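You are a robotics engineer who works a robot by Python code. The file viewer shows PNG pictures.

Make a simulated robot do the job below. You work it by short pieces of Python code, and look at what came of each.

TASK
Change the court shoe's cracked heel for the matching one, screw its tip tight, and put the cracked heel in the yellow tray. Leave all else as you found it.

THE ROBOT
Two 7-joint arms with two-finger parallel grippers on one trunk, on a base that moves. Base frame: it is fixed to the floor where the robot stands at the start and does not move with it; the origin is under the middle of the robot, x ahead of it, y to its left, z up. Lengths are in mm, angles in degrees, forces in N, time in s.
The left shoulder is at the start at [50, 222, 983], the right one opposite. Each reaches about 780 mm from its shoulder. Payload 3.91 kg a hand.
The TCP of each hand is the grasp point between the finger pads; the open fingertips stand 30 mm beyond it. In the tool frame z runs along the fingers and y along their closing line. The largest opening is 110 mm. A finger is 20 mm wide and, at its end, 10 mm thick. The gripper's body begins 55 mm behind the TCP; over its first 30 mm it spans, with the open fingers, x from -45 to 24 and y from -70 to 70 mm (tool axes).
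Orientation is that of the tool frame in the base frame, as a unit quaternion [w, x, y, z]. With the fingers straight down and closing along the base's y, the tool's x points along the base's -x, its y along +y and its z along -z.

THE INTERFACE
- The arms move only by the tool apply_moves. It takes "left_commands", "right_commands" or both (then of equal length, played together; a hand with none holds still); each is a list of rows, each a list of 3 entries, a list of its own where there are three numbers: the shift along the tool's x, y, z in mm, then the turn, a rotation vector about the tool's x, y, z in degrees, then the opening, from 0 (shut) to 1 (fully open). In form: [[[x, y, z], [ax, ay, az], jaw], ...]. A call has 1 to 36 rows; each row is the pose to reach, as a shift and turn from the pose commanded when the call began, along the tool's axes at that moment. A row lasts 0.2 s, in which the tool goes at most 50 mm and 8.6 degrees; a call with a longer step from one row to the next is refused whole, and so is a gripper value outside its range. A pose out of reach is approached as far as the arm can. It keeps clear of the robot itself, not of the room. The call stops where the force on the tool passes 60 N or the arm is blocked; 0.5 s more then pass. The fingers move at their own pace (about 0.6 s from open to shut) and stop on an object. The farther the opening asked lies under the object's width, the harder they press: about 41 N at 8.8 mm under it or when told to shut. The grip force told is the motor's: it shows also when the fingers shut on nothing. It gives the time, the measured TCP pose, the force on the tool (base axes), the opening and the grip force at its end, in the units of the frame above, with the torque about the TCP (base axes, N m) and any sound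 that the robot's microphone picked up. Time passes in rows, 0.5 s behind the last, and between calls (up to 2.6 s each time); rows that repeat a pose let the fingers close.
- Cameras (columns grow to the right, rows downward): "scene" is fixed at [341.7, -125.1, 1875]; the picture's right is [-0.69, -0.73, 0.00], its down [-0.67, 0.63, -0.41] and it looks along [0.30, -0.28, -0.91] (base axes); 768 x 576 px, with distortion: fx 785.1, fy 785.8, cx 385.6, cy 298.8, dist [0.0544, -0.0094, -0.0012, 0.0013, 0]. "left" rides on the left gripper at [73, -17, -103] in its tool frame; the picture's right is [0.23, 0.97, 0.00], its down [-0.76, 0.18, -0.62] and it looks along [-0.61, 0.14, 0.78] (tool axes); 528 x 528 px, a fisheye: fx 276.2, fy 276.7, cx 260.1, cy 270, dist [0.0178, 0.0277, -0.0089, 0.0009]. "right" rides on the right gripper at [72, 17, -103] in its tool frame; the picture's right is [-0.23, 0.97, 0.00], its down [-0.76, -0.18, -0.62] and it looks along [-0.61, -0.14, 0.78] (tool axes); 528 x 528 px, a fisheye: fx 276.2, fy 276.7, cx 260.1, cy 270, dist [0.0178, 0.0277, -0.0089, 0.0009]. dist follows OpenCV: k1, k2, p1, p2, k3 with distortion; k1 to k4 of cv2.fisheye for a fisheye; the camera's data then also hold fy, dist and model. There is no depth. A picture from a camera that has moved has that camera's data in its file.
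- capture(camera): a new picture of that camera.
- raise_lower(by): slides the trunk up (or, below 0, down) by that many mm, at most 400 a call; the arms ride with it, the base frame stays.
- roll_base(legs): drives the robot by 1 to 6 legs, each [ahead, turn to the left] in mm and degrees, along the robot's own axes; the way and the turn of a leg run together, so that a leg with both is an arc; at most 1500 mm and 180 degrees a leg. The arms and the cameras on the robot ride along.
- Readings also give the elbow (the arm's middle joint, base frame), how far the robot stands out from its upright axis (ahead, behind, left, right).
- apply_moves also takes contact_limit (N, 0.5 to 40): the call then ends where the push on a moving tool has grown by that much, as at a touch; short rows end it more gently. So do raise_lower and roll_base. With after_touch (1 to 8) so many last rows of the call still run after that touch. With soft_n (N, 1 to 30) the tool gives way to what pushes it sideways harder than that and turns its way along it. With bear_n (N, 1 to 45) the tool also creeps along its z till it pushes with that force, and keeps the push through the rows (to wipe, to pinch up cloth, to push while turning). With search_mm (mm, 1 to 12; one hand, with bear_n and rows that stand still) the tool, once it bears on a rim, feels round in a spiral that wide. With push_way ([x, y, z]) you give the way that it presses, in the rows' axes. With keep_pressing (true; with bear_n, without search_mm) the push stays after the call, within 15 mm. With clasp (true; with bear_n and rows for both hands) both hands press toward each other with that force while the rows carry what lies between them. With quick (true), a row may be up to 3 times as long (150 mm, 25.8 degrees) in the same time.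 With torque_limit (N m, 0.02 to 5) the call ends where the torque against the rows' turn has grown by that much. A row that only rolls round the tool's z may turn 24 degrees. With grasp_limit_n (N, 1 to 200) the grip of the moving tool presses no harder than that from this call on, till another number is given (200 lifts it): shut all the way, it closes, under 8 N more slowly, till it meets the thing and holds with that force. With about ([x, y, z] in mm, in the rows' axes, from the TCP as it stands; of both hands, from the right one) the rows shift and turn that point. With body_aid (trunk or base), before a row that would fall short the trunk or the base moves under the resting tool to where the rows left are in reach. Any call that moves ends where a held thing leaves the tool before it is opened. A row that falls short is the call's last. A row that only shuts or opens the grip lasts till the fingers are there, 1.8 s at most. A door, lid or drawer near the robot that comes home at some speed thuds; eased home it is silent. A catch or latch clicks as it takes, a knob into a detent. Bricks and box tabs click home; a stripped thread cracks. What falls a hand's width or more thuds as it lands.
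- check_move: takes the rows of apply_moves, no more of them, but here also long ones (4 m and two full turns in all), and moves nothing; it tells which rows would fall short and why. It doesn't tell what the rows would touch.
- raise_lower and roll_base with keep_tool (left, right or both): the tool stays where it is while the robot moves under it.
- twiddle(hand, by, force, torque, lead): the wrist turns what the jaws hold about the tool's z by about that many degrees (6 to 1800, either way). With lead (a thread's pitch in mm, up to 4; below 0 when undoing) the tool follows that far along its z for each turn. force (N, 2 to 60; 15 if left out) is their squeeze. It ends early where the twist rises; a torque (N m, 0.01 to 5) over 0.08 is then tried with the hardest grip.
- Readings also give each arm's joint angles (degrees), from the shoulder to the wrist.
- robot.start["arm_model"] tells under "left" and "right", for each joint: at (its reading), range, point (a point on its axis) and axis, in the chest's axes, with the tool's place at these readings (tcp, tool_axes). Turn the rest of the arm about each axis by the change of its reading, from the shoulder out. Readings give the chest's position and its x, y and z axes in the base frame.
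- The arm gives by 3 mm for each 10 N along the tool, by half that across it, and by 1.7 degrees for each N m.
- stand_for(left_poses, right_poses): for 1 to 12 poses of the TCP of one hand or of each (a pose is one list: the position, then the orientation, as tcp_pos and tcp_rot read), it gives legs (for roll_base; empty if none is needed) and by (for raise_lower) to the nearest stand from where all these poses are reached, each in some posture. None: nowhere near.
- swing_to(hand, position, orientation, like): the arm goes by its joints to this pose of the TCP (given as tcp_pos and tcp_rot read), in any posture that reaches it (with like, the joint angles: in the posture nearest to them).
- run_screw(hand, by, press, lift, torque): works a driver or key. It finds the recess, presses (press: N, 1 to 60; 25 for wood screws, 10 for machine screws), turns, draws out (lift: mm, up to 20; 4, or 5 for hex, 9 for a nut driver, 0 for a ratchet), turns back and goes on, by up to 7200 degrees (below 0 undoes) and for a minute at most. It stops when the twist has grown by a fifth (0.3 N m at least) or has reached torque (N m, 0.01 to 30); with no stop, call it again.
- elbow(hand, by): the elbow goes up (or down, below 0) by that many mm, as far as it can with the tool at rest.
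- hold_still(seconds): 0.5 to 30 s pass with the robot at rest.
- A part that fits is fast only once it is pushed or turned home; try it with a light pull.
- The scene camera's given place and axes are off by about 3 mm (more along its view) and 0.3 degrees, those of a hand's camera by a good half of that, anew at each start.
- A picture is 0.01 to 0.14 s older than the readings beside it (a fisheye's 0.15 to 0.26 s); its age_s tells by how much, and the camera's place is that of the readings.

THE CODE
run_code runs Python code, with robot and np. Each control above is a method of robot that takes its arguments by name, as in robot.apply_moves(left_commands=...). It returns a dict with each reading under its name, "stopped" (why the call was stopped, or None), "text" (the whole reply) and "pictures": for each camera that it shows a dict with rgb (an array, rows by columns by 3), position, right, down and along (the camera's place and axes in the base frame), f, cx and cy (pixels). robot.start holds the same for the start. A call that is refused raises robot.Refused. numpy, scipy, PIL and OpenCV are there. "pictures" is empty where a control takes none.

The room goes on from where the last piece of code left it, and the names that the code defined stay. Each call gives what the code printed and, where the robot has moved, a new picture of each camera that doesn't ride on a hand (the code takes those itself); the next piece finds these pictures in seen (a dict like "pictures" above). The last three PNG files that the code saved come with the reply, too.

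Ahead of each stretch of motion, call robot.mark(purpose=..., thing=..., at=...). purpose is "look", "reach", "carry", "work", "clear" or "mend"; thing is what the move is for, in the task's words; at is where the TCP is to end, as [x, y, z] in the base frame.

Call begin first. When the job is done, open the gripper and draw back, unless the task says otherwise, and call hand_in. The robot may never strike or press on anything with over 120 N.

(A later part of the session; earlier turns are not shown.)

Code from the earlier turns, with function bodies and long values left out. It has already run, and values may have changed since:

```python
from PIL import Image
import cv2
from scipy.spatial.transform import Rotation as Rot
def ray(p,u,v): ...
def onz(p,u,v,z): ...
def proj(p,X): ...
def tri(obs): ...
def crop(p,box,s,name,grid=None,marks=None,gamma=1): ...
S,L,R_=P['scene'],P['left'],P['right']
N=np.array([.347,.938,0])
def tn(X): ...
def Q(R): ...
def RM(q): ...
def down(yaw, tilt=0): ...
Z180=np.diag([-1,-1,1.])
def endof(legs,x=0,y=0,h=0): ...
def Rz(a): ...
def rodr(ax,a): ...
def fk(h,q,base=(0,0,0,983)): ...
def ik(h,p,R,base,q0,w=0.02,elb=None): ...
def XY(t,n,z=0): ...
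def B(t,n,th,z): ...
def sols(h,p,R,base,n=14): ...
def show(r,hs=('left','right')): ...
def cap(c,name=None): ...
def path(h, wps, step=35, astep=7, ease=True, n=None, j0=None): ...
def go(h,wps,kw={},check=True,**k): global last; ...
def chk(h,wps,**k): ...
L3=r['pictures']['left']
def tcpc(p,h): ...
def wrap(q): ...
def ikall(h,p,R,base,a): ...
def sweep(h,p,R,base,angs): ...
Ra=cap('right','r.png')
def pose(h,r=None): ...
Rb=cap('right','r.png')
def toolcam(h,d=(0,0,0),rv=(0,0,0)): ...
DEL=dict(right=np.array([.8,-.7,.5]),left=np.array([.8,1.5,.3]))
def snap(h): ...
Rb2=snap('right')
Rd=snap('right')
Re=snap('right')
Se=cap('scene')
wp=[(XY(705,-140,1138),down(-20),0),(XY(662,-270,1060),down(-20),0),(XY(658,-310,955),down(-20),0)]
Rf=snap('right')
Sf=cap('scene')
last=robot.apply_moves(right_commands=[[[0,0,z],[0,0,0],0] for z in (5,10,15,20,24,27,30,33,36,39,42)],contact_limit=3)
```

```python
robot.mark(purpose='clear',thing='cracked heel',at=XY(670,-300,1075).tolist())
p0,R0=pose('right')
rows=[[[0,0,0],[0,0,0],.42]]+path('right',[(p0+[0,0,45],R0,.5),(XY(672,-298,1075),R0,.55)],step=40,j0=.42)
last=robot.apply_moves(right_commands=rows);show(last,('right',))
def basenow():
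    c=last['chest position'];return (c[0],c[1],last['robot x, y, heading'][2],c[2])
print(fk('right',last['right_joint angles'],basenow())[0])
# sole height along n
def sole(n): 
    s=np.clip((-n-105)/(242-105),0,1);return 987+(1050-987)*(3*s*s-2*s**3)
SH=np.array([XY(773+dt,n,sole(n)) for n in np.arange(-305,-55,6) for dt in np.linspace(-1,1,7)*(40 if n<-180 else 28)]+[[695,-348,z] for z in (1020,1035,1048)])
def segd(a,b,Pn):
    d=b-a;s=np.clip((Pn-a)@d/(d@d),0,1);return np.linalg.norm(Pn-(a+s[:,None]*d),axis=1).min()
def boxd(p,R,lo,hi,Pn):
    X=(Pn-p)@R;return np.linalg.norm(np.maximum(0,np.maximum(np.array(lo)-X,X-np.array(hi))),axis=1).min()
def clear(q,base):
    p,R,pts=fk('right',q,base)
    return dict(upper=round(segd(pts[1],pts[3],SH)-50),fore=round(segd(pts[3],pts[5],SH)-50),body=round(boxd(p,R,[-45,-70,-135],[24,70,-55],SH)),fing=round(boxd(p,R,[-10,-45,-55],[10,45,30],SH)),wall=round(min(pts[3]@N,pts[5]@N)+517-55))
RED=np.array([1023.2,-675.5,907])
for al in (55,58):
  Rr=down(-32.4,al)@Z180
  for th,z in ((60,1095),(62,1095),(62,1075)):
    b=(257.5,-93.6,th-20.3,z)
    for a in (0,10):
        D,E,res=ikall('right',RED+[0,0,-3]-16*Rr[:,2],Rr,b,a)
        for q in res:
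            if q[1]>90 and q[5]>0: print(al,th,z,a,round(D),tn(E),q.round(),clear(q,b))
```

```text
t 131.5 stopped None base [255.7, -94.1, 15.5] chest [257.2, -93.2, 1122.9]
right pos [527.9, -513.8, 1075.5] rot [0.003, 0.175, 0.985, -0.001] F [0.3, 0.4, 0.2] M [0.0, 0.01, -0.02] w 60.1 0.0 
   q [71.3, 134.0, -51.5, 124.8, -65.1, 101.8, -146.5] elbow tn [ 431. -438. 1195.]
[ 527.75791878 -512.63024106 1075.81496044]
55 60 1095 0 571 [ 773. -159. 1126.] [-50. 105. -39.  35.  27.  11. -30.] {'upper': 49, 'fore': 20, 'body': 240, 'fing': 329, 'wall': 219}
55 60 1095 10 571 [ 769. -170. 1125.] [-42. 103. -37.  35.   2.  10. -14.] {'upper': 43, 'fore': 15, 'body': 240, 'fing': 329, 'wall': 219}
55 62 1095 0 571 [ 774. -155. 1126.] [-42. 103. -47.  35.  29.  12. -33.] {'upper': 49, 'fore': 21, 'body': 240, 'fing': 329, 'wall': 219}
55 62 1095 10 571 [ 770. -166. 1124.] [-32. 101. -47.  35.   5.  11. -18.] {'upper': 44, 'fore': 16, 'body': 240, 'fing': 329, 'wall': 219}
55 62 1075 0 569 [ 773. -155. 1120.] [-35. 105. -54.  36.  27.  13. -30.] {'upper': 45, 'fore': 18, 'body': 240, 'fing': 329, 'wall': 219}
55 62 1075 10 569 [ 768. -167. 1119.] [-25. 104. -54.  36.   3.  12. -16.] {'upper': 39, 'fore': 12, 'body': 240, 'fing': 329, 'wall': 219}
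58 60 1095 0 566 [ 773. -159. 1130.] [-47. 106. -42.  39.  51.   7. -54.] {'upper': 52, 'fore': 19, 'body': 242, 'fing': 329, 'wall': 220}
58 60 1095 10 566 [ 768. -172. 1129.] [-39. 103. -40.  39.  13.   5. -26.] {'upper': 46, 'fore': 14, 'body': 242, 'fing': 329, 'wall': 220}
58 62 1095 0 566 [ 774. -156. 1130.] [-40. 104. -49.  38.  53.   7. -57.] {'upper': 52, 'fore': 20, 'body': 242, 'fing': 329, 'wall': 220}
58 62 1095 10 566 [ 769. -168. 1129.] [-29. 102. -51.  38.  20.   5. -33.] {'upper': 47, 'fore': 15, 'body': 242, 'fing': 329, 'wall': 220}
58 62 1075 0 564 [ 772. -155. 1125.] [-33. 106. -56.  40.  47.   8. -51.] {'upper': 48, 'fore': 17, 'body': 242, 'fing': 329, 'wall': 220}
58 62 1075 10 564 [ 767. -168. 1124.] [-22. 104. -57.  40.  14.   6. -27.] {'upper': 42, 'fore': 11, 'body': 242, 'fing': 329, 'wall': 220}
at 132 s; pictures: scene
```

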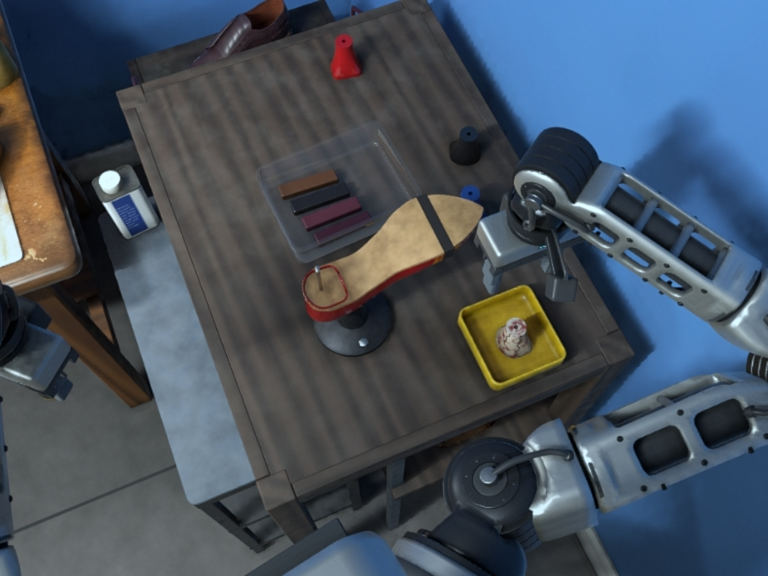

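```python
from scipy.ndimage import map_coordinates
def tanmask(p):
    h=cv2.cvtColor(p['rgb'],cv2.COLOR_RGB2HSV).astype(float)
    return ((h[...,0]>9)&(h[...,0]<25)&(h[...,1]>62)&(h[...,2]>85)).astype(float)
views=[(p,tanmask(p)) for p in (Sf,Ra,Rb2,L3)]
ts=np.arange(715,835,.5)
for n in (-130,-145,-160,-175,-190,-205,-220):
    best=[]
    for z in np.arange(980,1065,1.):
        ed=[]
        for p,m in views:
            uv=proj(p,[XY(t,n,z) for t in ts]);v=map_coordinates(m,[uv[:,1],uv[:,0]],order=1)>.5
            i=np.argmin(abs(ts-773))
            if not v[i]: ed=None;break
            j=i
            while j<len(ts)-1 and v[j]: j+=1
            k=i
            while k>0 and v[k]: k-=1
            ed.append((ts[k],ts[j]))
        if ed: ed=np.array(ed);best.append((abs(ed.mean()-773.5),z,ed.mean(0).round()))
    print(n,round(float(sole(n))),min(best,key=lambda x:x[0]) if best else None)
Rr=down(-32.4,56)@Z180;G=RED+[0,0,-3]-16*Rr[:,2]
b=(257.5,-93.6,62-20.3,1095)
D,E,res=ikall('right',G,Rr,b,-6);qp=[q for q in res if q[1]>90 and q[5]>0][0];print(D,tn(E),qp.round(),clear(qp,b))
q0=np.array(last['right_joint angles']);b2=(b[0],b[1],b[2],1193)
for s in np.linspace(0,1,11):
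    q=q0+(qp-q0)*s;p,R,pts=fk('right',q,b2);print(round(s,1),tn(p),tn(pts[3]),clear(q,b2))
```

```text
-130 993 (np.float64(0.125), np.float64(987.0), array([744., 803.]))
-145 1000 (np.float64(0.0), np.float64(994.0), array([745., 802.]))
-160 1009 (np.float64(0.0625), np.float64(1006.0), array([744., 803.]))
-175 1020 (np.float64(0.0625), np.float64(1019.0), array([743., 804.]))
-190 1030 (np.float64(0.0625), np.float64(1029.0), array([738., 809.]))
-205 1039 (np.float64(0.125), np.float64(1038.0), array([733., 814.]))
-220 1046 (np.float64(0.0625), np.float64(1041.0), array([730., 817.]))
569.3324143594542 [ 776. -148. 1127.] [-47. 105. -48.  36.  48.  11. -46.] {'upper': 46, 'fore': 24, 'body': 241, 'fing': 329, 'wall': 219}
0.0 [ 765.  -91. 1146.] [ 607. -324. 1267.] {'upper': 201, 'fore': 200, 'body': 153, 'fing': 68, 'wall': 138}
0.1 [ 781.  -53. 1140.] [ 630. -303. 1297.] {'upper': 210, 'fore': 210, 'body': 142, 'fing': 57, 'wall': 159}
0.2 [ 807.  -17. 1132.] [ 653. -278. 1318.] {'upper': 215, 'fore': 216, 'body': 123, 'fing': 59, 'wall': 184}
0.3 [ 845.   12. 1117.] [ 678. -250. 1329.] {'upper': 216, 'fore': 206, 'body': 112, 'fing': 90, 'wall': 212}
0.4 [ 896.   30. 1094.] [ 701. -223. 1331.] {'upper': 215, 'fore': 195, 'body': 115, 'fing': 117, 'wall': 239}
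0.5 [ 956.   28. 1064.] [ 722. -198. 1325.] {'upper': 210, 'fore': 185, 'body': 131, 'fing': 149, 'wall': 264}
0.6 [1018.    3. 1031.] [ 741. -176. 1312.] {'upper': 202, 'fore': 168, 'body': 145, 'fing': 184, 'wall': 286}
0.7 [1077.  -46. 1002.] [ 756. -160. 1293.] {'upper': 189, 'fore': 151, 'body': 172, 'fing': 221, 'wall': 302}
0.8 [1125. -115.  985.] [ 767. -150. 1271.] {'upper': 170, 'fore': 133, 'body': 190, 'fing': 267, 'wall': 289}
0.9 [1161. -195.  987.] [ 774. -146. 1247.] {'upper': 151, 'fore': 118, 'body': 216, 'fing': 297, 'wall': 254}
1.0 [1181. -276. 1011.] [ 776. -148. 1225.] {'upper': 133, 'fore': 104, 'body': 219, 'fing': 309, 'wall': 219}
at 132 s; pictures: none, as the robot has not moved
```

```python
robot.mark(purpose='reach',thing='matching red heel',at=(G+[0,0,98]).tolist())
last=robot.raise_lower(by=70)
last=robot.roll_base(legs=[[0,26.2]]);show(last)
b2=basenow();dz=b2[3]-1095
D,E,res=ikall('right',G+[0,0,dz],Rr,b2,-6);qp=[q for q in res if q[1]>90 and q[5]>0][0];print(D,tn(E),qp.round())
if last['stopped'] is None:
    last=robot.swing_to(hand='right',position=(G+[0,0,dz]).tolist(),orientation=Q(Rr),like=qp.tolist());show(last,('right',));print(last['text'].split('chest axes')[1])
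    Rg=snap('right');Image.fromarray(Rg['rgb']).resize((1056,1056),Image.BICUBIC).save('r.png')
```

```text
t 134.9 stopped None base [256.0, -90.4, 41.9] chest [257.1, -93.3, 1193.1]
left pos [687.0, 171.8, 1191.6] rot [-0.006, 0.331, 0.944, 0.004] F [-0.4, -0.2, -0.6] M [0.0, -0.02, 0.01] w 24.8 39.4 
   q [114.1, -20.1, -94.6, 26.3, -68.6, 105.0, 147.8] elbow tn [ 326.  318. 1304.]
right pos [684.0, -351.0, 1144.6] rot [0.002, -0.052, 0.999, 0.0] F [0.1, 0.0, 0.2] M [0.0, -0.05, 0.01] w 60.1 0.1 
   q [71.8, 133.8, -51.9, 124.9, -65.3, 102.1, -146.3] elbow tn [ 609. -324. 1267.]
569.8806346298118 [ 776. -148. 1224.] [-47. 104. -48.  36.  48.  11. -46.]
t 139.2 stopped None base [256.0, -90.4, 42.0] chest [256.2, -93.1, 1190.6]
right pos [1010.8, -668.0, 1011.6] rot [0.13, 0.848, -0.245, 0.452] F [0.5, -0.6, -0.5] M [0.03, -0.02, -0.01] w 60.1 0.1 
   q [-42.3, 104.0, -49.1, 36.2, 41.1, 10.5, -42.4] elbow tn [ 774. -152. 1222.]
: [[0.7459, 0.6661, 0.0001], [-0.6661, 0.7459, 0.0001], [-0.0001, -0.0001, 1.0]]
stops so far: 1
at 139 s; pictures: scene, r.png
```

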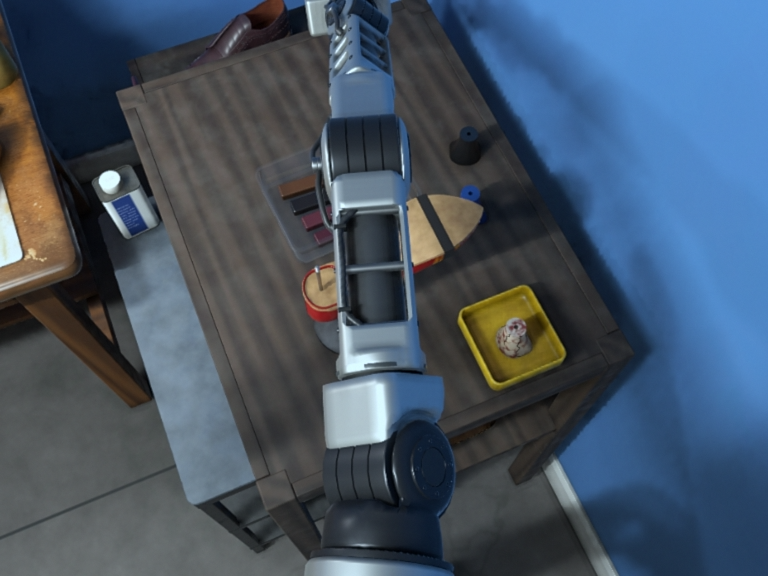

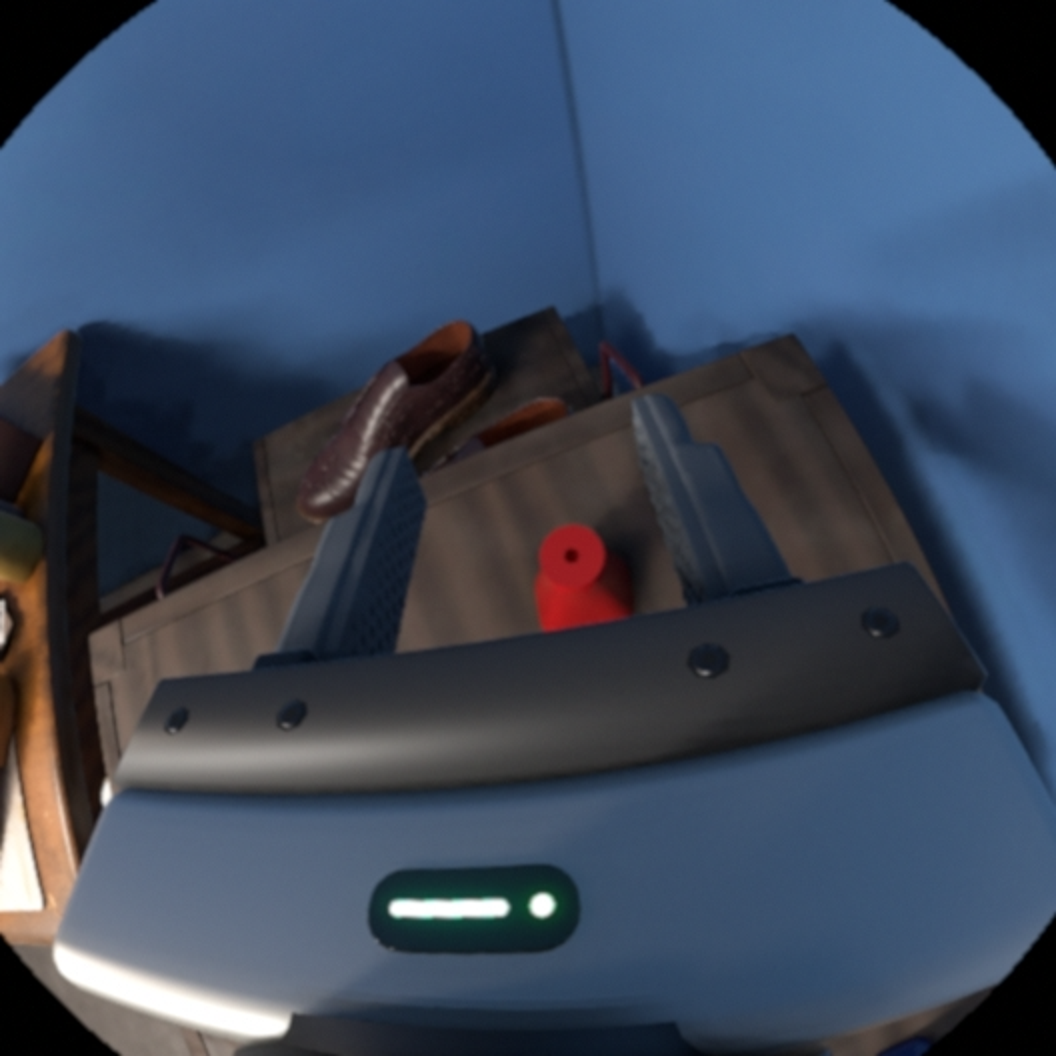

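```python
def holec(p,u,v,r=6):
    g=p['rgb'][...,0].astype(float);u0,v0=int(round(u)),int(round(v));w=g[v0-r:v0+r+1,u0-r:u0+r+1]
    yy,xx=np.mgrid[-r:r+1,-r:r+1];m=np.hypot(xx,yy)<=r;k=np.clip(np.percentile(w[m],70)-w-8,0,None)*m
    return u0+(k*xx).sum()/k.sum(),v0+(k*yy).sum()/k.sum()
h=holec(Rg,285,277.5);hs=holec(S,343,40.6,4);print(h,hs)
print(tri([(Rg,*h),(S,*hs)]),[onz(Rg,*h,z).round(1) for z in (903,907)],Rg['tcp'])
print(Rot.from_matrix(Rg['R']@Rr.T).as_rotvec(degrees=True))
crop(Rg,(250,245,330,325),10,'a.png',10,gamma=.7)
print([tn(onz(Rg,u,v,850)) for u,v in [(397,167),(44,317)]])
```

```text
(np.float64(285.13551859099806), np.float64(277.4417808219178)) (np.float64(343.2393509127789), np.float64(40.69371196754564))
(array([1029.1, -680.5,  897.7]), [0.6, 0.6]) [array([1027.2, -680.4,  903. ]), array([1026.1, -680. ,  907. ])] [1011.5442933  -667.59910255 1012.21610538]
[-0.00812199 -0.0685855   0.19264241]
[array([1292., -464.,  850.]), array([1293.,   82.,  850.])]
at 139 s; pictures: a.png
```

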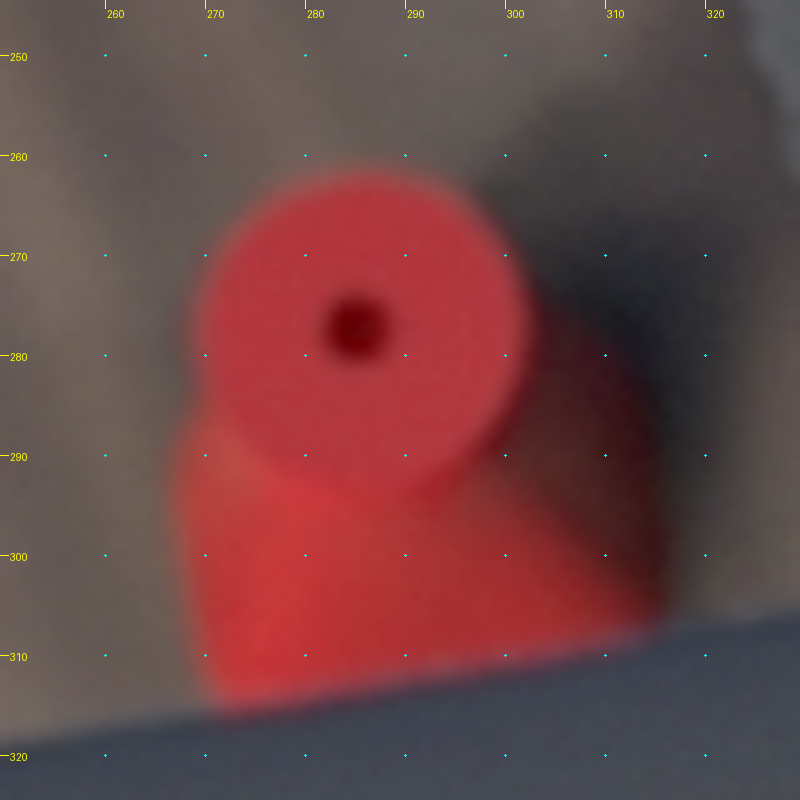

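```python
RED=np.array([1026.3,-680.1,907]);Rr=down(-32.4,57)@Z180;G=RED+[0,0,-3]-18*Rr[:,2]
dz=last['chest position'][2]-1095
robot.mark(purpose='reach',thing='matching red heel',at=G.tolist())
go('right',[(G+[0,0,dz],Rr,.5)],n=1)
p,R=pose('right');dn=p[2]-G[2];b=basenow()
print(p,G,dn,clear(last['right_joint angles'],(b[0],b[1],b[2],b[3]-dn)))
if clear(last['right_joint angles'],(b[0],b[1],b[2],b[3]-dn))['fore']>=14:
    last=robot.raise_lower(by=-float(dn),contact_limit=6);show(last,('right',))
    Rh=snap('right');print(Rh['tcp']);Image.fromarray(Rh['rgb']).resize((1056,1056),Image.BICUBIC).save('r.png')
    crop(Rh,(190,170,350,330),6,'a.png',10,gamma=.7,marks=proj(Rh,[RED]))
```

```text
t 140.0 stopped None base [256.0, -90.4, 42.0] chest [256.2, -93.0, 1190.6]
right pos [1013.8, -672.5, 1008.1] rot [0.132, 0.844, -0.244, 0.459] F [0.3, 0.2, 0.4] M [-0.01, 0.01, -0.03] w 54.9 0.1 
   q [-48.0, 102.1, -43.0, 32.9, 39.3, 10.7, -41.3] elbow tn [ 773. -152. 1213.]
["right joints allow a turn about the tool's z of: [230.0, -180.0]", 'stops so far: 1']
[1014.33980431 -672.39459774 1008.05394283] [1013.55396635 -672.01112108  913.80350263] 94.25044020114092 {'upper': 43, 'fore': 16, 'body': 245, 'fing': 333, 'wall': 219}
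t 146.4 stopped None base [256.0, -90.4, 42.0] chest [256.7, -93.4, 1101.1]
right pos [1012.8, -673.7, 912.5] rot [0.132, 0.845, -0.244, 0.457] F [0.2, -0.3, 0.3] M [0.01, 0.01, -0.01] w 54.9 0.0 
   q [-50.2, 101.8, -41.3, 32.5, 41.1, 10.7, -42.7] elbow tn [ 777. -156. 1119.]
[1013.25233623 -673.46039908  913.26897713]
at 146 s; pictures: scene, r.png, a.png
```

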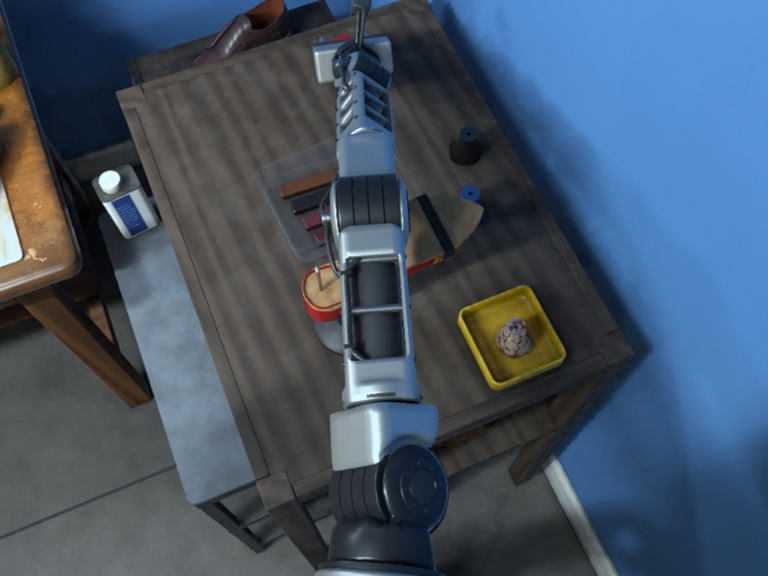

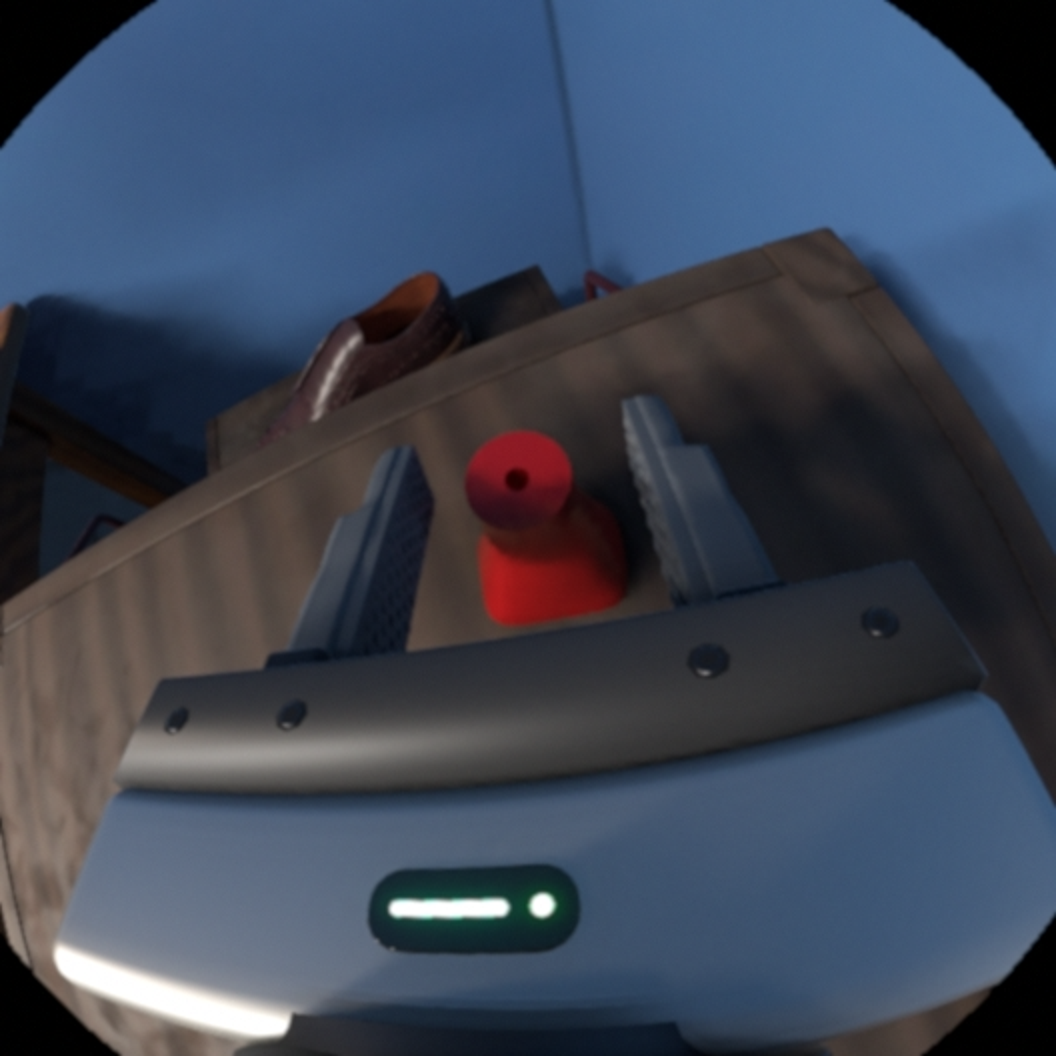

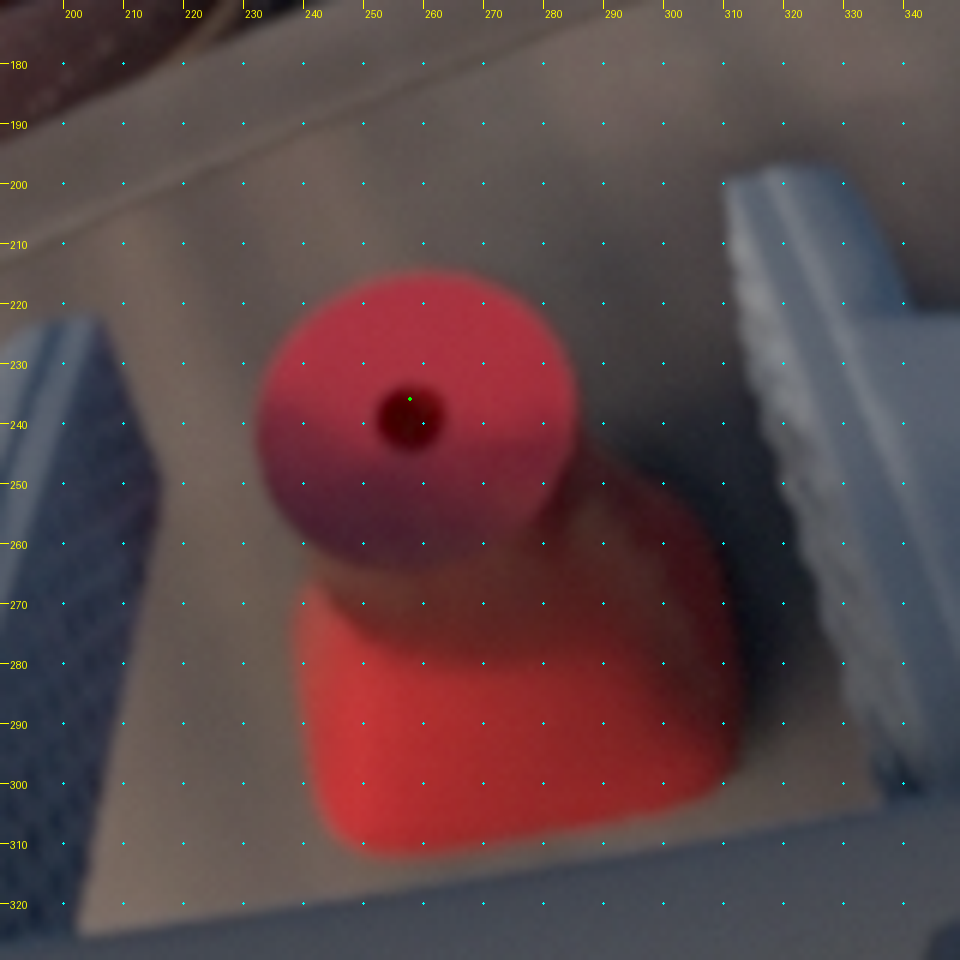

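```python
h2=holec(Rh,258,239,9);print(h2,tri([(Rh,*h2),(Rg,*h)]))
def redmask(p): 
    a=p['rgb'].astype(float);return a[...,0]/(a[...,1]+a[...,2]+10)
for z in (895,900,905,910):
    c=onz(Rh,*h2,z);print(z,c.round(1),Rh['R'].T@(c-Rh['tcp']),'diam',np.linalg.norm(onz(Rh,232.2,241.5,z)-onz(Rh,285.7,236.5,z)).round(1),np.linalg.norm(onz(Rg,268.6,278,z)-onz(Rg,302.3,276.5,z)).round(1))
print('cracked diam',np.linalg.norm(onz(Rb2,244.3,196,1043)-onz(Rb2,284.7,191,1043)),np.linalg.norm(onz(Rd,236.5,242,1043)-onz(Rd,289.5,237,1043)))
a,b=onz(Rh,260,311.8,850),onz(Rh,300,304.2,850);d=b-a;print(a,b,np.degrees(np.arctan2(d[1],d[0]))+90)
c=onz(Rh,*h2,905);u=d/np.linalg.norm(d);print('axis to flat',np.cross(u,c-a)[2])
a,b=onz(Sf,337,272.5,988),onz(Sf,345,288.5,988);d=b-a;u=d/np.linalg.norm(d);print('seat flat',np.degrees(np.arctan2(d[1],d[0]))-90,np.cross(u,onz(Sf,320.7,288.5,987)-a)[2])
```

```text
(np.float64(257.84680985470624), np.float64(240.90495893872395)) (array([1029. , -680.4,  896.7]), [0.6, 0.6])
895 [1029.9 -680.   895. ] [-5.69459986 -3.39618264 24.66819489] diam 29.9 30.0
900 [1027.5 -679.3  900. ] [-2.79412789 -2.66838448 19.96917374] diam 28.8 29.4
905 [1025.1 -678.7  905. ] [ 0.10634408 -1.94058631 15.27015259] diam 27.7 28.7
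910 [1022.8 -678.   910. ] [ 3.00681605 -1.21278815 10.57113145] diam 26.6 28.1
cracked diam 27.781210070273232 26.97566292368007
[1010.41678879 -654.14143447  850.        ] [ 996.44947464 -677.47866064  850.        ] -30.900492427766054
axis to flat 25.235288616295385
seat flat 72.16848654891373 -27.17375075015742
at 146 s; pictures: none, as the robot has not moved
```

```python
last=robot.apply_moves(right_commands=[[[0,-1.7,0],[0,0,0],.32],[[0,-1.7,0],[0,0,0],0],[[0,-1.7,0],[0,0,0],0]],grasp_limit_n=200);show(last,('right',))
Ri=snap('right');print(Ri['tcp'])
robot.mark(purpose='carry',thing='matching red heel',at=(Ri['tcp']+[0,0,100]).tolist())
last=robot.raise_lower(by=100);show(last,('right',))
Rj=snap('right');print(Rj['tcp'])
crop(Ri,(200,180,340,330),6,'a.png',10,gamma=.7)
crop(Rj,(200,180,340,330),6,'b.png',10,gamma=.7)
```

```text
t 147.7 stopped None base [256.0, -90.4, 42.0] chest [256.6, -93.3, 1101.1]
right pos [1015.3, -670.7, 913.0] rot [0.132, 0.845, -0.244, 0.457] F [0.5, 0.2, 0.2] M [0.0, -0.03, 0.01] w 27.2 41.3 
   q [-51.9, 102.2, -40.2, 32.3, 40.9, 10.7, -41.7] elbow tn [ 777. -153. 1119.]
[1015.35895046 -670.77960858  913.98503846]
t 149.5 stopped None base [256.0, -90.4, 42.0] chest [257.3, -93.3, 1199.0]
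right pos [1016.4, -669.7, 1012.3] rot [0.133, 0.845, -0.245, 0.457] F [-0.1, 0.0, 0.7] M [-0.03, -0.03, -0.01] w 27.2 41.1 
   q [-50.0, 102.6, -42.5, 33.2, 42.6, 10.7, -43.0] elbow tn [ 776. -153. 1220.]
[1015.49711525 -670.62956024 1012.64784466]
at 150 s; pictures: scene, a.png, b.png
```

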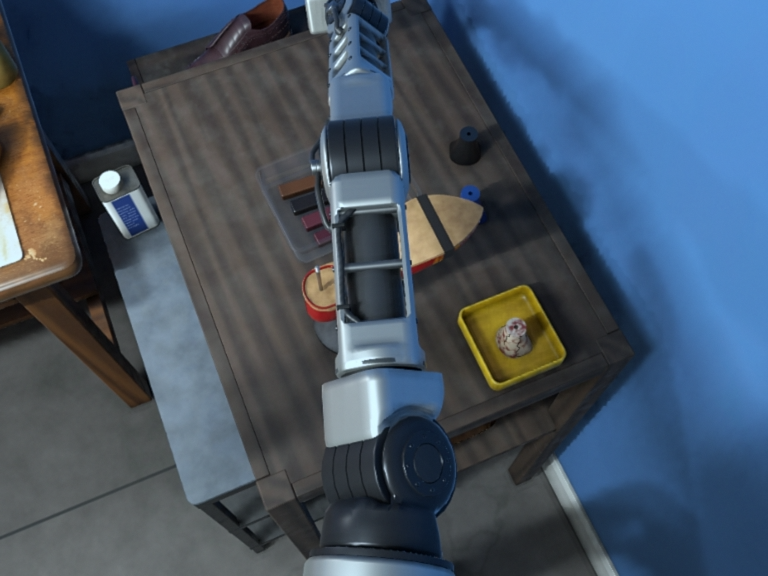

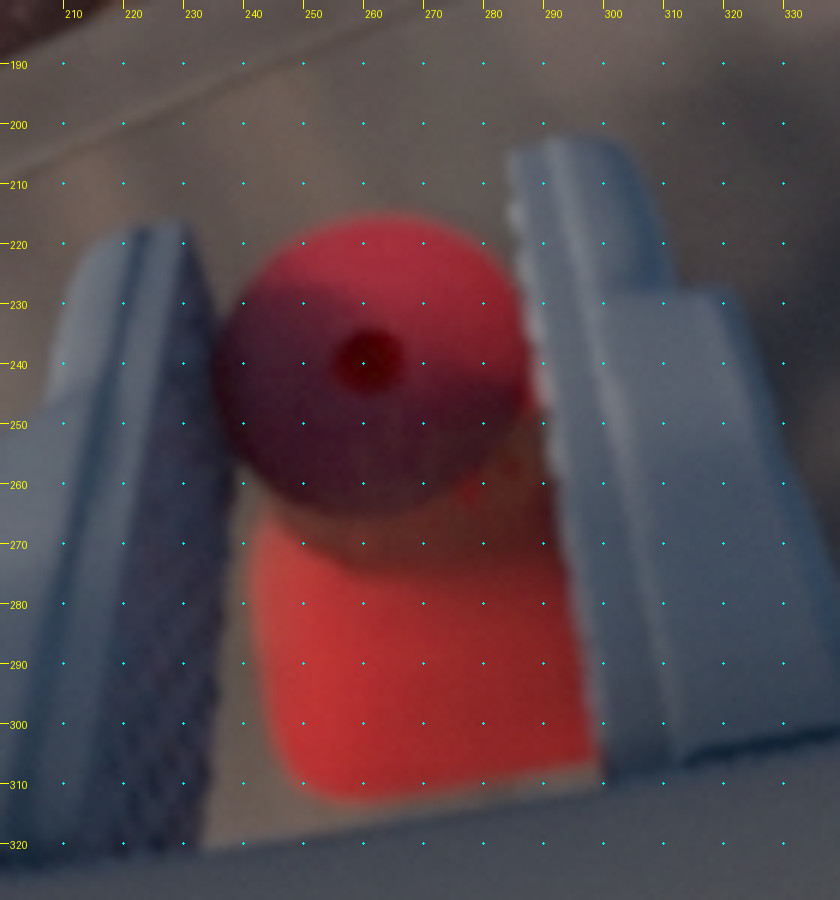

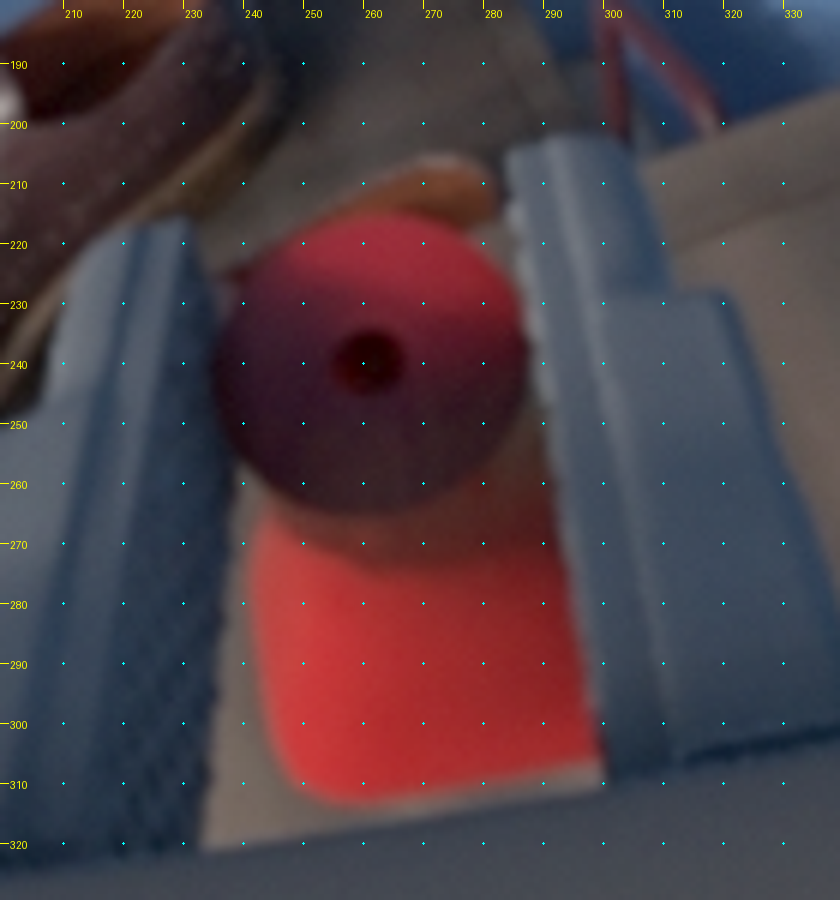

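```python
tcR=toolcam('right',DEL['right'])
Rp=Rot.from_matrix([Rh['R'],Ri['R']]).mean().as_matrix()
UPt=Rp.T@np.array([0,0,1.])          # heel axis (up) in the tool frame
o,d=ray(tcR,260.9,239.6)
for z in (903,905,907): print(z,o+d*((z-913.6)-o@UPt)/(d@UPt))
TOPt=o+d*((906-913.6)-o@UPt)/(d@UPt);BOTt=TOPt-57*UPt
print(UPt,TOPt,BOTt)
ROD=np.array([694.8,-348.2,1048.])
Rq=Rz(101.5)@Rp
def tcp_for(bot,R): return np.array(bot)-R@BOTt
HOV=tcp_for(ROD+[0,0,27],Rq);SEAT=tcp_for([ROD[0],ROD[1],986],Rq);print(HOV,SEAT)
for th in (30,38):
  for z in (1199,):
    b=(257.3,-93.4,th-20.3,z)
    for nm,p in (('hover',HOV),('seat',SEAT)):
      for a in (20,40,60,80,100):
        D,E,res=ikall('right',p,Rq,b,a)
        for q in res:
            if q[5]>0: print(th,z,nm,a,round(D),tn(E),q.round(),clear(q,b))
```

```text
903 [-1.03523379 -0.61929659 17.78929084]
905 [ 0.12172512 -0.35418019 15.90442152]
907 [ 1.27868404 -0.0890638  14.0195522 ]
[ 0.83706033  0.00123051 -0.54710921] [ 0.70020458 -0.221622   14.96198686] [-47.0122344   -0.29176104  46.14721168]
[ 690.43254656 -360.34766661 1139.6       ] [ 690.43254656 -360.34766661 1050.6       ]
30 1199 hover 40 358 [ 547. -352. 1399.] [   2.  134.  -31.  113.   22.   51. -111.] {'upper': 290, 'fore': 144, 'body': 100, 'fing': 67, 'wall': 110}
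30 1199 hover 60 358 [ 541. -405. 1338.] [ 16. 120. -30. 113.  -3.  48. -89.] {'upper': 280, 'fore': 144, 'body': 100, 'fing': 67, 'wall': 57}
30 1199 hover 80 358 [ 543. -434. 1262.] [ 40. 106. -41. 113. -27.  53. -68.] {'upper': 250, 'fore': 144, 'body': 100, 'fing': 67, 'wall': 28}
30 1199 hover 100 358 [ 553. -436. 1182.] [ 114.  100. -102.  113.  -47.   63.  -52.] {'upper': 206, 'fore': 127, 'body': 100, 'fing': 67, 'wall': 26}
30 1199 hover 100 358 [ 553. -436. 1182.] [-66.  80.  78. 113. -47.  63. -52.] {'upper': 206, 'fore': 127, 'body': 100, 'fing': 67, 'wall': 26}
30 1199 seat 20 358 [ 613. -298. 1393.] [ -21.  138.  -31.  113.   46.   52. -142.] {'upper': 274, 'fore': 55, 'body': 23, 'fing': 0, 'wall': 164}
30 1199 seat 40 358 [ 590. -364. 1353.] [  -9.  124.  -30.  113.   22.   43. -123.] {'upper': 268, 'fore': 55, 'body': 23, 'fing': 0, 'wall': 98}
30 1199 seat 60 358 [ 569. -412. 1291.] [ 11. 110. -36. 113.  -8.  41. -98.] {'upper': 249, 'fore': 55, 'body': 23, 'fing': 0, 'wall': 50}
30 1199 seat 80 358 [ 553. -436. 1216.] [ 66. 100. -78. 113. -35.  47. -75.] {'upper': 223, 'fore': 55, 'body': 23, 'fing': 0, 'wall': 26}
30 1199 seat 100 358 [ 543. -434. 1136.] [ 140.  106. -139.  113.  -55.   59.  -60.] {'upper': 194, 'fore': 51, 'body': 23, 'fing': 0, 'wall': 28}
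30 1199 seat 100 358 [ 543. -434. 1136.] [-40.  74.  41. 113. -55.  59. -60.] {'upper': 194, 'fore': 51, 'body': 23, 'fing': 0, 'wall': 28}
38 1199 hover 40 344 [ 545. -339. 1403.] [  16.  137.  -49.  116.   20.   53. -113.] {'upper': 279, 'fore': 144, 'body': 100, 'fing': 67, 'wall': 123}
38 1199 hover 60 344 [ 535. -392. 1340.] [ 36. 127. -53. 116.  -3.  51. -91.] {'upper': 272, 'fore': 144, 'body': 100, 'fing': 67, 'wall': 70}
38 1199 hover 80 344 [ 535. -421. 1263.] [ 63. 118. -64. 116. -26.  55. -71.] {'upper': 248, 'fore': 144, 'body': 100, 'fing': 67, 'wall': 41}
38 1199 hover 100 344 [ 545. -425. 1181.] [100. 114. -88. 116. -45.  65. -54.] {'upper': 205, 'fore': 127, 'body': 100, 'fing': 67, 'wall': 37}
38 1199 seat 20 344 [ 618. -289. 1397.] [  -8.  136.  -49.  116.   43.   53. -144.] {'upper': 266, 'fore': 55, 'body': 23, 'fing': 0, 'wall': 173}
38 1199 seat 40 344 [ 589. -355. 1356.] [  12.  125.  -54.  116.   20.   44. -124.] {'upper': 261, 'fore': 55, 'body': 23, 'fing': 0, 'wall': 107}
38 1199 seat 60 344 [ 564. -402. 1294.] [ 40. 117. -67. 116.  -9.  43. -99.] {'upper': 247, 'fore': 55, 'body': 23, 'fing': 0, 'wall': 60}
38 1199 seat 80 344 [ 545. -425. 1217.] [ 79. 114. -92. 116. -35.  49. -77.] {'upper': 221, 'fore': 55, 'body': 23, 'fing': 0, 'wall': 37}
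38 1199 seat 100 344 [ 535. -421. 1135.] [-63.  62.  65. 116. -54.  61. -62.] {'upper': 193, 'fore': 51, 'body': 23, 'fing': 0, 'wall': 41}
38 1199 seat 100 344 [ 535. -421. 1135.] [ 117.  118. -115.  116.  -54.   61.  -62.] {'upper': 193, 'fore': 51, 'body': 23, 'fing': 0, 'wall': 41}
at 150 s; pictures: none, as the robot has not moved
```

```python
bn=basenow();bt=(bn[0],bn[1],bn[2]-27,bn[3])
D,E,res=ikall('right',HOV,Rq,bt,50);qh=[q for q in res if q[5]>0 and q[1]>90][0];print(qh.round())
q0=np.array(last['right_joint angles'])
for s in np.linspace(0,1,11):
    q=q0+(qh-q0)*s;p,R,pts=fk('right',q,bn);bot=p+R@BOTt
    print(round(s,1),tn(p),'bot',tn(bot),round(np.linalg.norm(SH-bot,axis=1).min()-30),'tilt',round(np.degrees(np.arccos((R@UPt)[2]))),clear(q,bn))
c=np.array([bn[0],bn[1],0]);Pp=c+Rz(27)@(HOV-c);Rpp=Rz(27)@Rq;print(tn(Pp))
```

```text
[  20.  130.  -44.  115.    9.   50. -102.]
0.0 [1186. -274. 1013.] bot [1198. -276.  948.] 368 tilt 0 {'upper': 131, 'fore': 102, 'body': 223, 'fing': 313, 'wall': 221}
0.1 [1172. -213.  987.] bot [1177. -212.  921.] 350 tilt 7 {'upper': 143, 'fore': 111, 'body': 224, 'fing': 311, 'wall': 252}
0.2 [1152. -149.  973.] bot [1150. -145.  908.] 329 tilt 13 {'upper': 156, 'fore': 122, 'body': 214, 'fing': 295, 'wall': 285}
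0.3 [1124.  -85.  972.] bot [1117.  -79.  907.] 296 tilt 17 {'upper': 171, 'fore': 134, 'body': 198, 'fing': 269, 'wall': 319}
0.4 [1089.  -24.  982.] bot [1078.  -17.  918.] 258 tilt 19 {'upper': 186, 'fore': 146, 'body': 175, 'fing': 238, 'wall': 322}
0.5 [1047.   30. 1002.] bot [1034.   37.  938.] 226 tilt 20 {'upper': 200, 'fore': 151, 'body': 161, 'fing': 214, 'wall': 317}
0.6 [ 998.   75. 1028.] bot [984.  81. 964.] 202 tilt 18 {'upper': 213, 'fore': 153, 'body': 152, 'fing': 200, 'wall': 309}
0.7 [ 944.  108. 1057.] bot [931. 115. 993.] 187 tilt 15 {'upper': 225, 'fore': 156, 'body': 142, 'fing': 195, 'wall': 298}
0.8 [ 886.  130. 1088.] bot [ 874.  138. 1023.] 183 tilt 11 {'upper': 234, 'fore': 160, 'body': 138, 'fing': 196, 'wall': 285}
0.9 [ 825.  140. 1116.] bot [ 816.  149. 1051.] 189 tilt 6 {'upper': 239, 'fore': 165, 'body': 140, 'fing': 193, 'wall': 269}
code34:7: RuntimeWarning: invalid value encountered in arccos
  print(round(s,1),tn(p),'bot',tn(bot),round(np.linalg.norm(SH-bot,axis=1).min()-30),'tilt',round(np.degrees(np.arccos((R@UPt)[2]))),clear(q,bn))
Traceback (most recent call last):
  File "code34", line 7, in <module>
    print(round(s,1),tn(p),'bot',tn(bot),round(np.linalg.norm(SH-bot,axis=1).min()-30),'tilt',round(np.degrees(np.arccos((R@UPt)[2]))),clear(q,bn))
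                                                                                              ~~~~~^^^^^^^^^^^^^^^^^^^^^^^^^^^^^^^^^^^
ValueError: cannot convert float NaN to integer
at 150 s; pictures: none, as the robot has not moved
```

```python
c=np.array([bn[0],bn[1],0]);Pp=c+Rz(27)@(HOV-c);Rpp=Rz(27)@Rq
robot.mark(purpose='carry',thing='matching red heel',at=HOV.tolist())
last=robot.swing_to(hand='right',position=Pp.tolist(),orientation=Q(Rpp),like=qh.tolist());show(last,('right',))
if last['stopped'] is None and np.linalg.norm(np.array(last['right_tcp_pos'])-Pp)<8:
    last=robot.roll_base(legs=[[0,-27]]);show(last)
Rk=snap('right');print(Rk['tcp'],HOV);Image.fromarray(Rk['rgb']).resize((1056,1056),Image.BICUBIC).save('r.png')
crop(Rk,(190,160,350,330),6,'a.png',10,gamma=.7)
Sk=cap('scene');crop(Sk,(280,200,380,325),8,'c.png',10,gamma=.8)
```

```text
t 155.2 stopped None base [256.0, -90.4, 42.0] chest [258.0, -94.1, 1200.2]
right pos [763.4, -134.9, 1139.4] rot [-0.353, 0.588, 0.655, 0.318] F [0.0, 0.2, -0.4] M [0.03, -0.01, 0.03] w 27.2 40.7 
   q [23.4, 127.3, -43.8, 115.1, 4.3, 49.6, -97.2] elbow tn [ 683. -223. 1361.]
t 157.3 stopped None base [256.2, -96.5, 14.5] chest [258.1, -94.2, 1200.2]
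left pos [761.7, -54.9, 1197.4] rot [-0.006, 0.542, 0.84, 0.004] F [1.0, 0.4, -0.5] M [-0.01, 0.01, 0.01] w 24.8 39.0 
   q [114.0, -20.0, -94.6, 26.5, -68.6, 104.8, 147.9] elbow tn [ 461.  260. 1311.]
right pos [691.0, -361.7, 1139.3] rot [-0.269, 0.725, 0.498, 0.392] F [-0.2, -0.1, -1.0] M [0.0, -0.02, -0.03] w 27.2 41.1 
   q [23.3, 127.2, -43.8, 115.1, 4.1, 49.5, -97.1] elbow tn [ 538. -384. 1363.]
[ 691.09044248 -361.56737395 1139.91675566] [ 690.43254656 -360.34766661 1139.6       ]
at 157 s; pictures: scene, r.png, a.png, c.png
```

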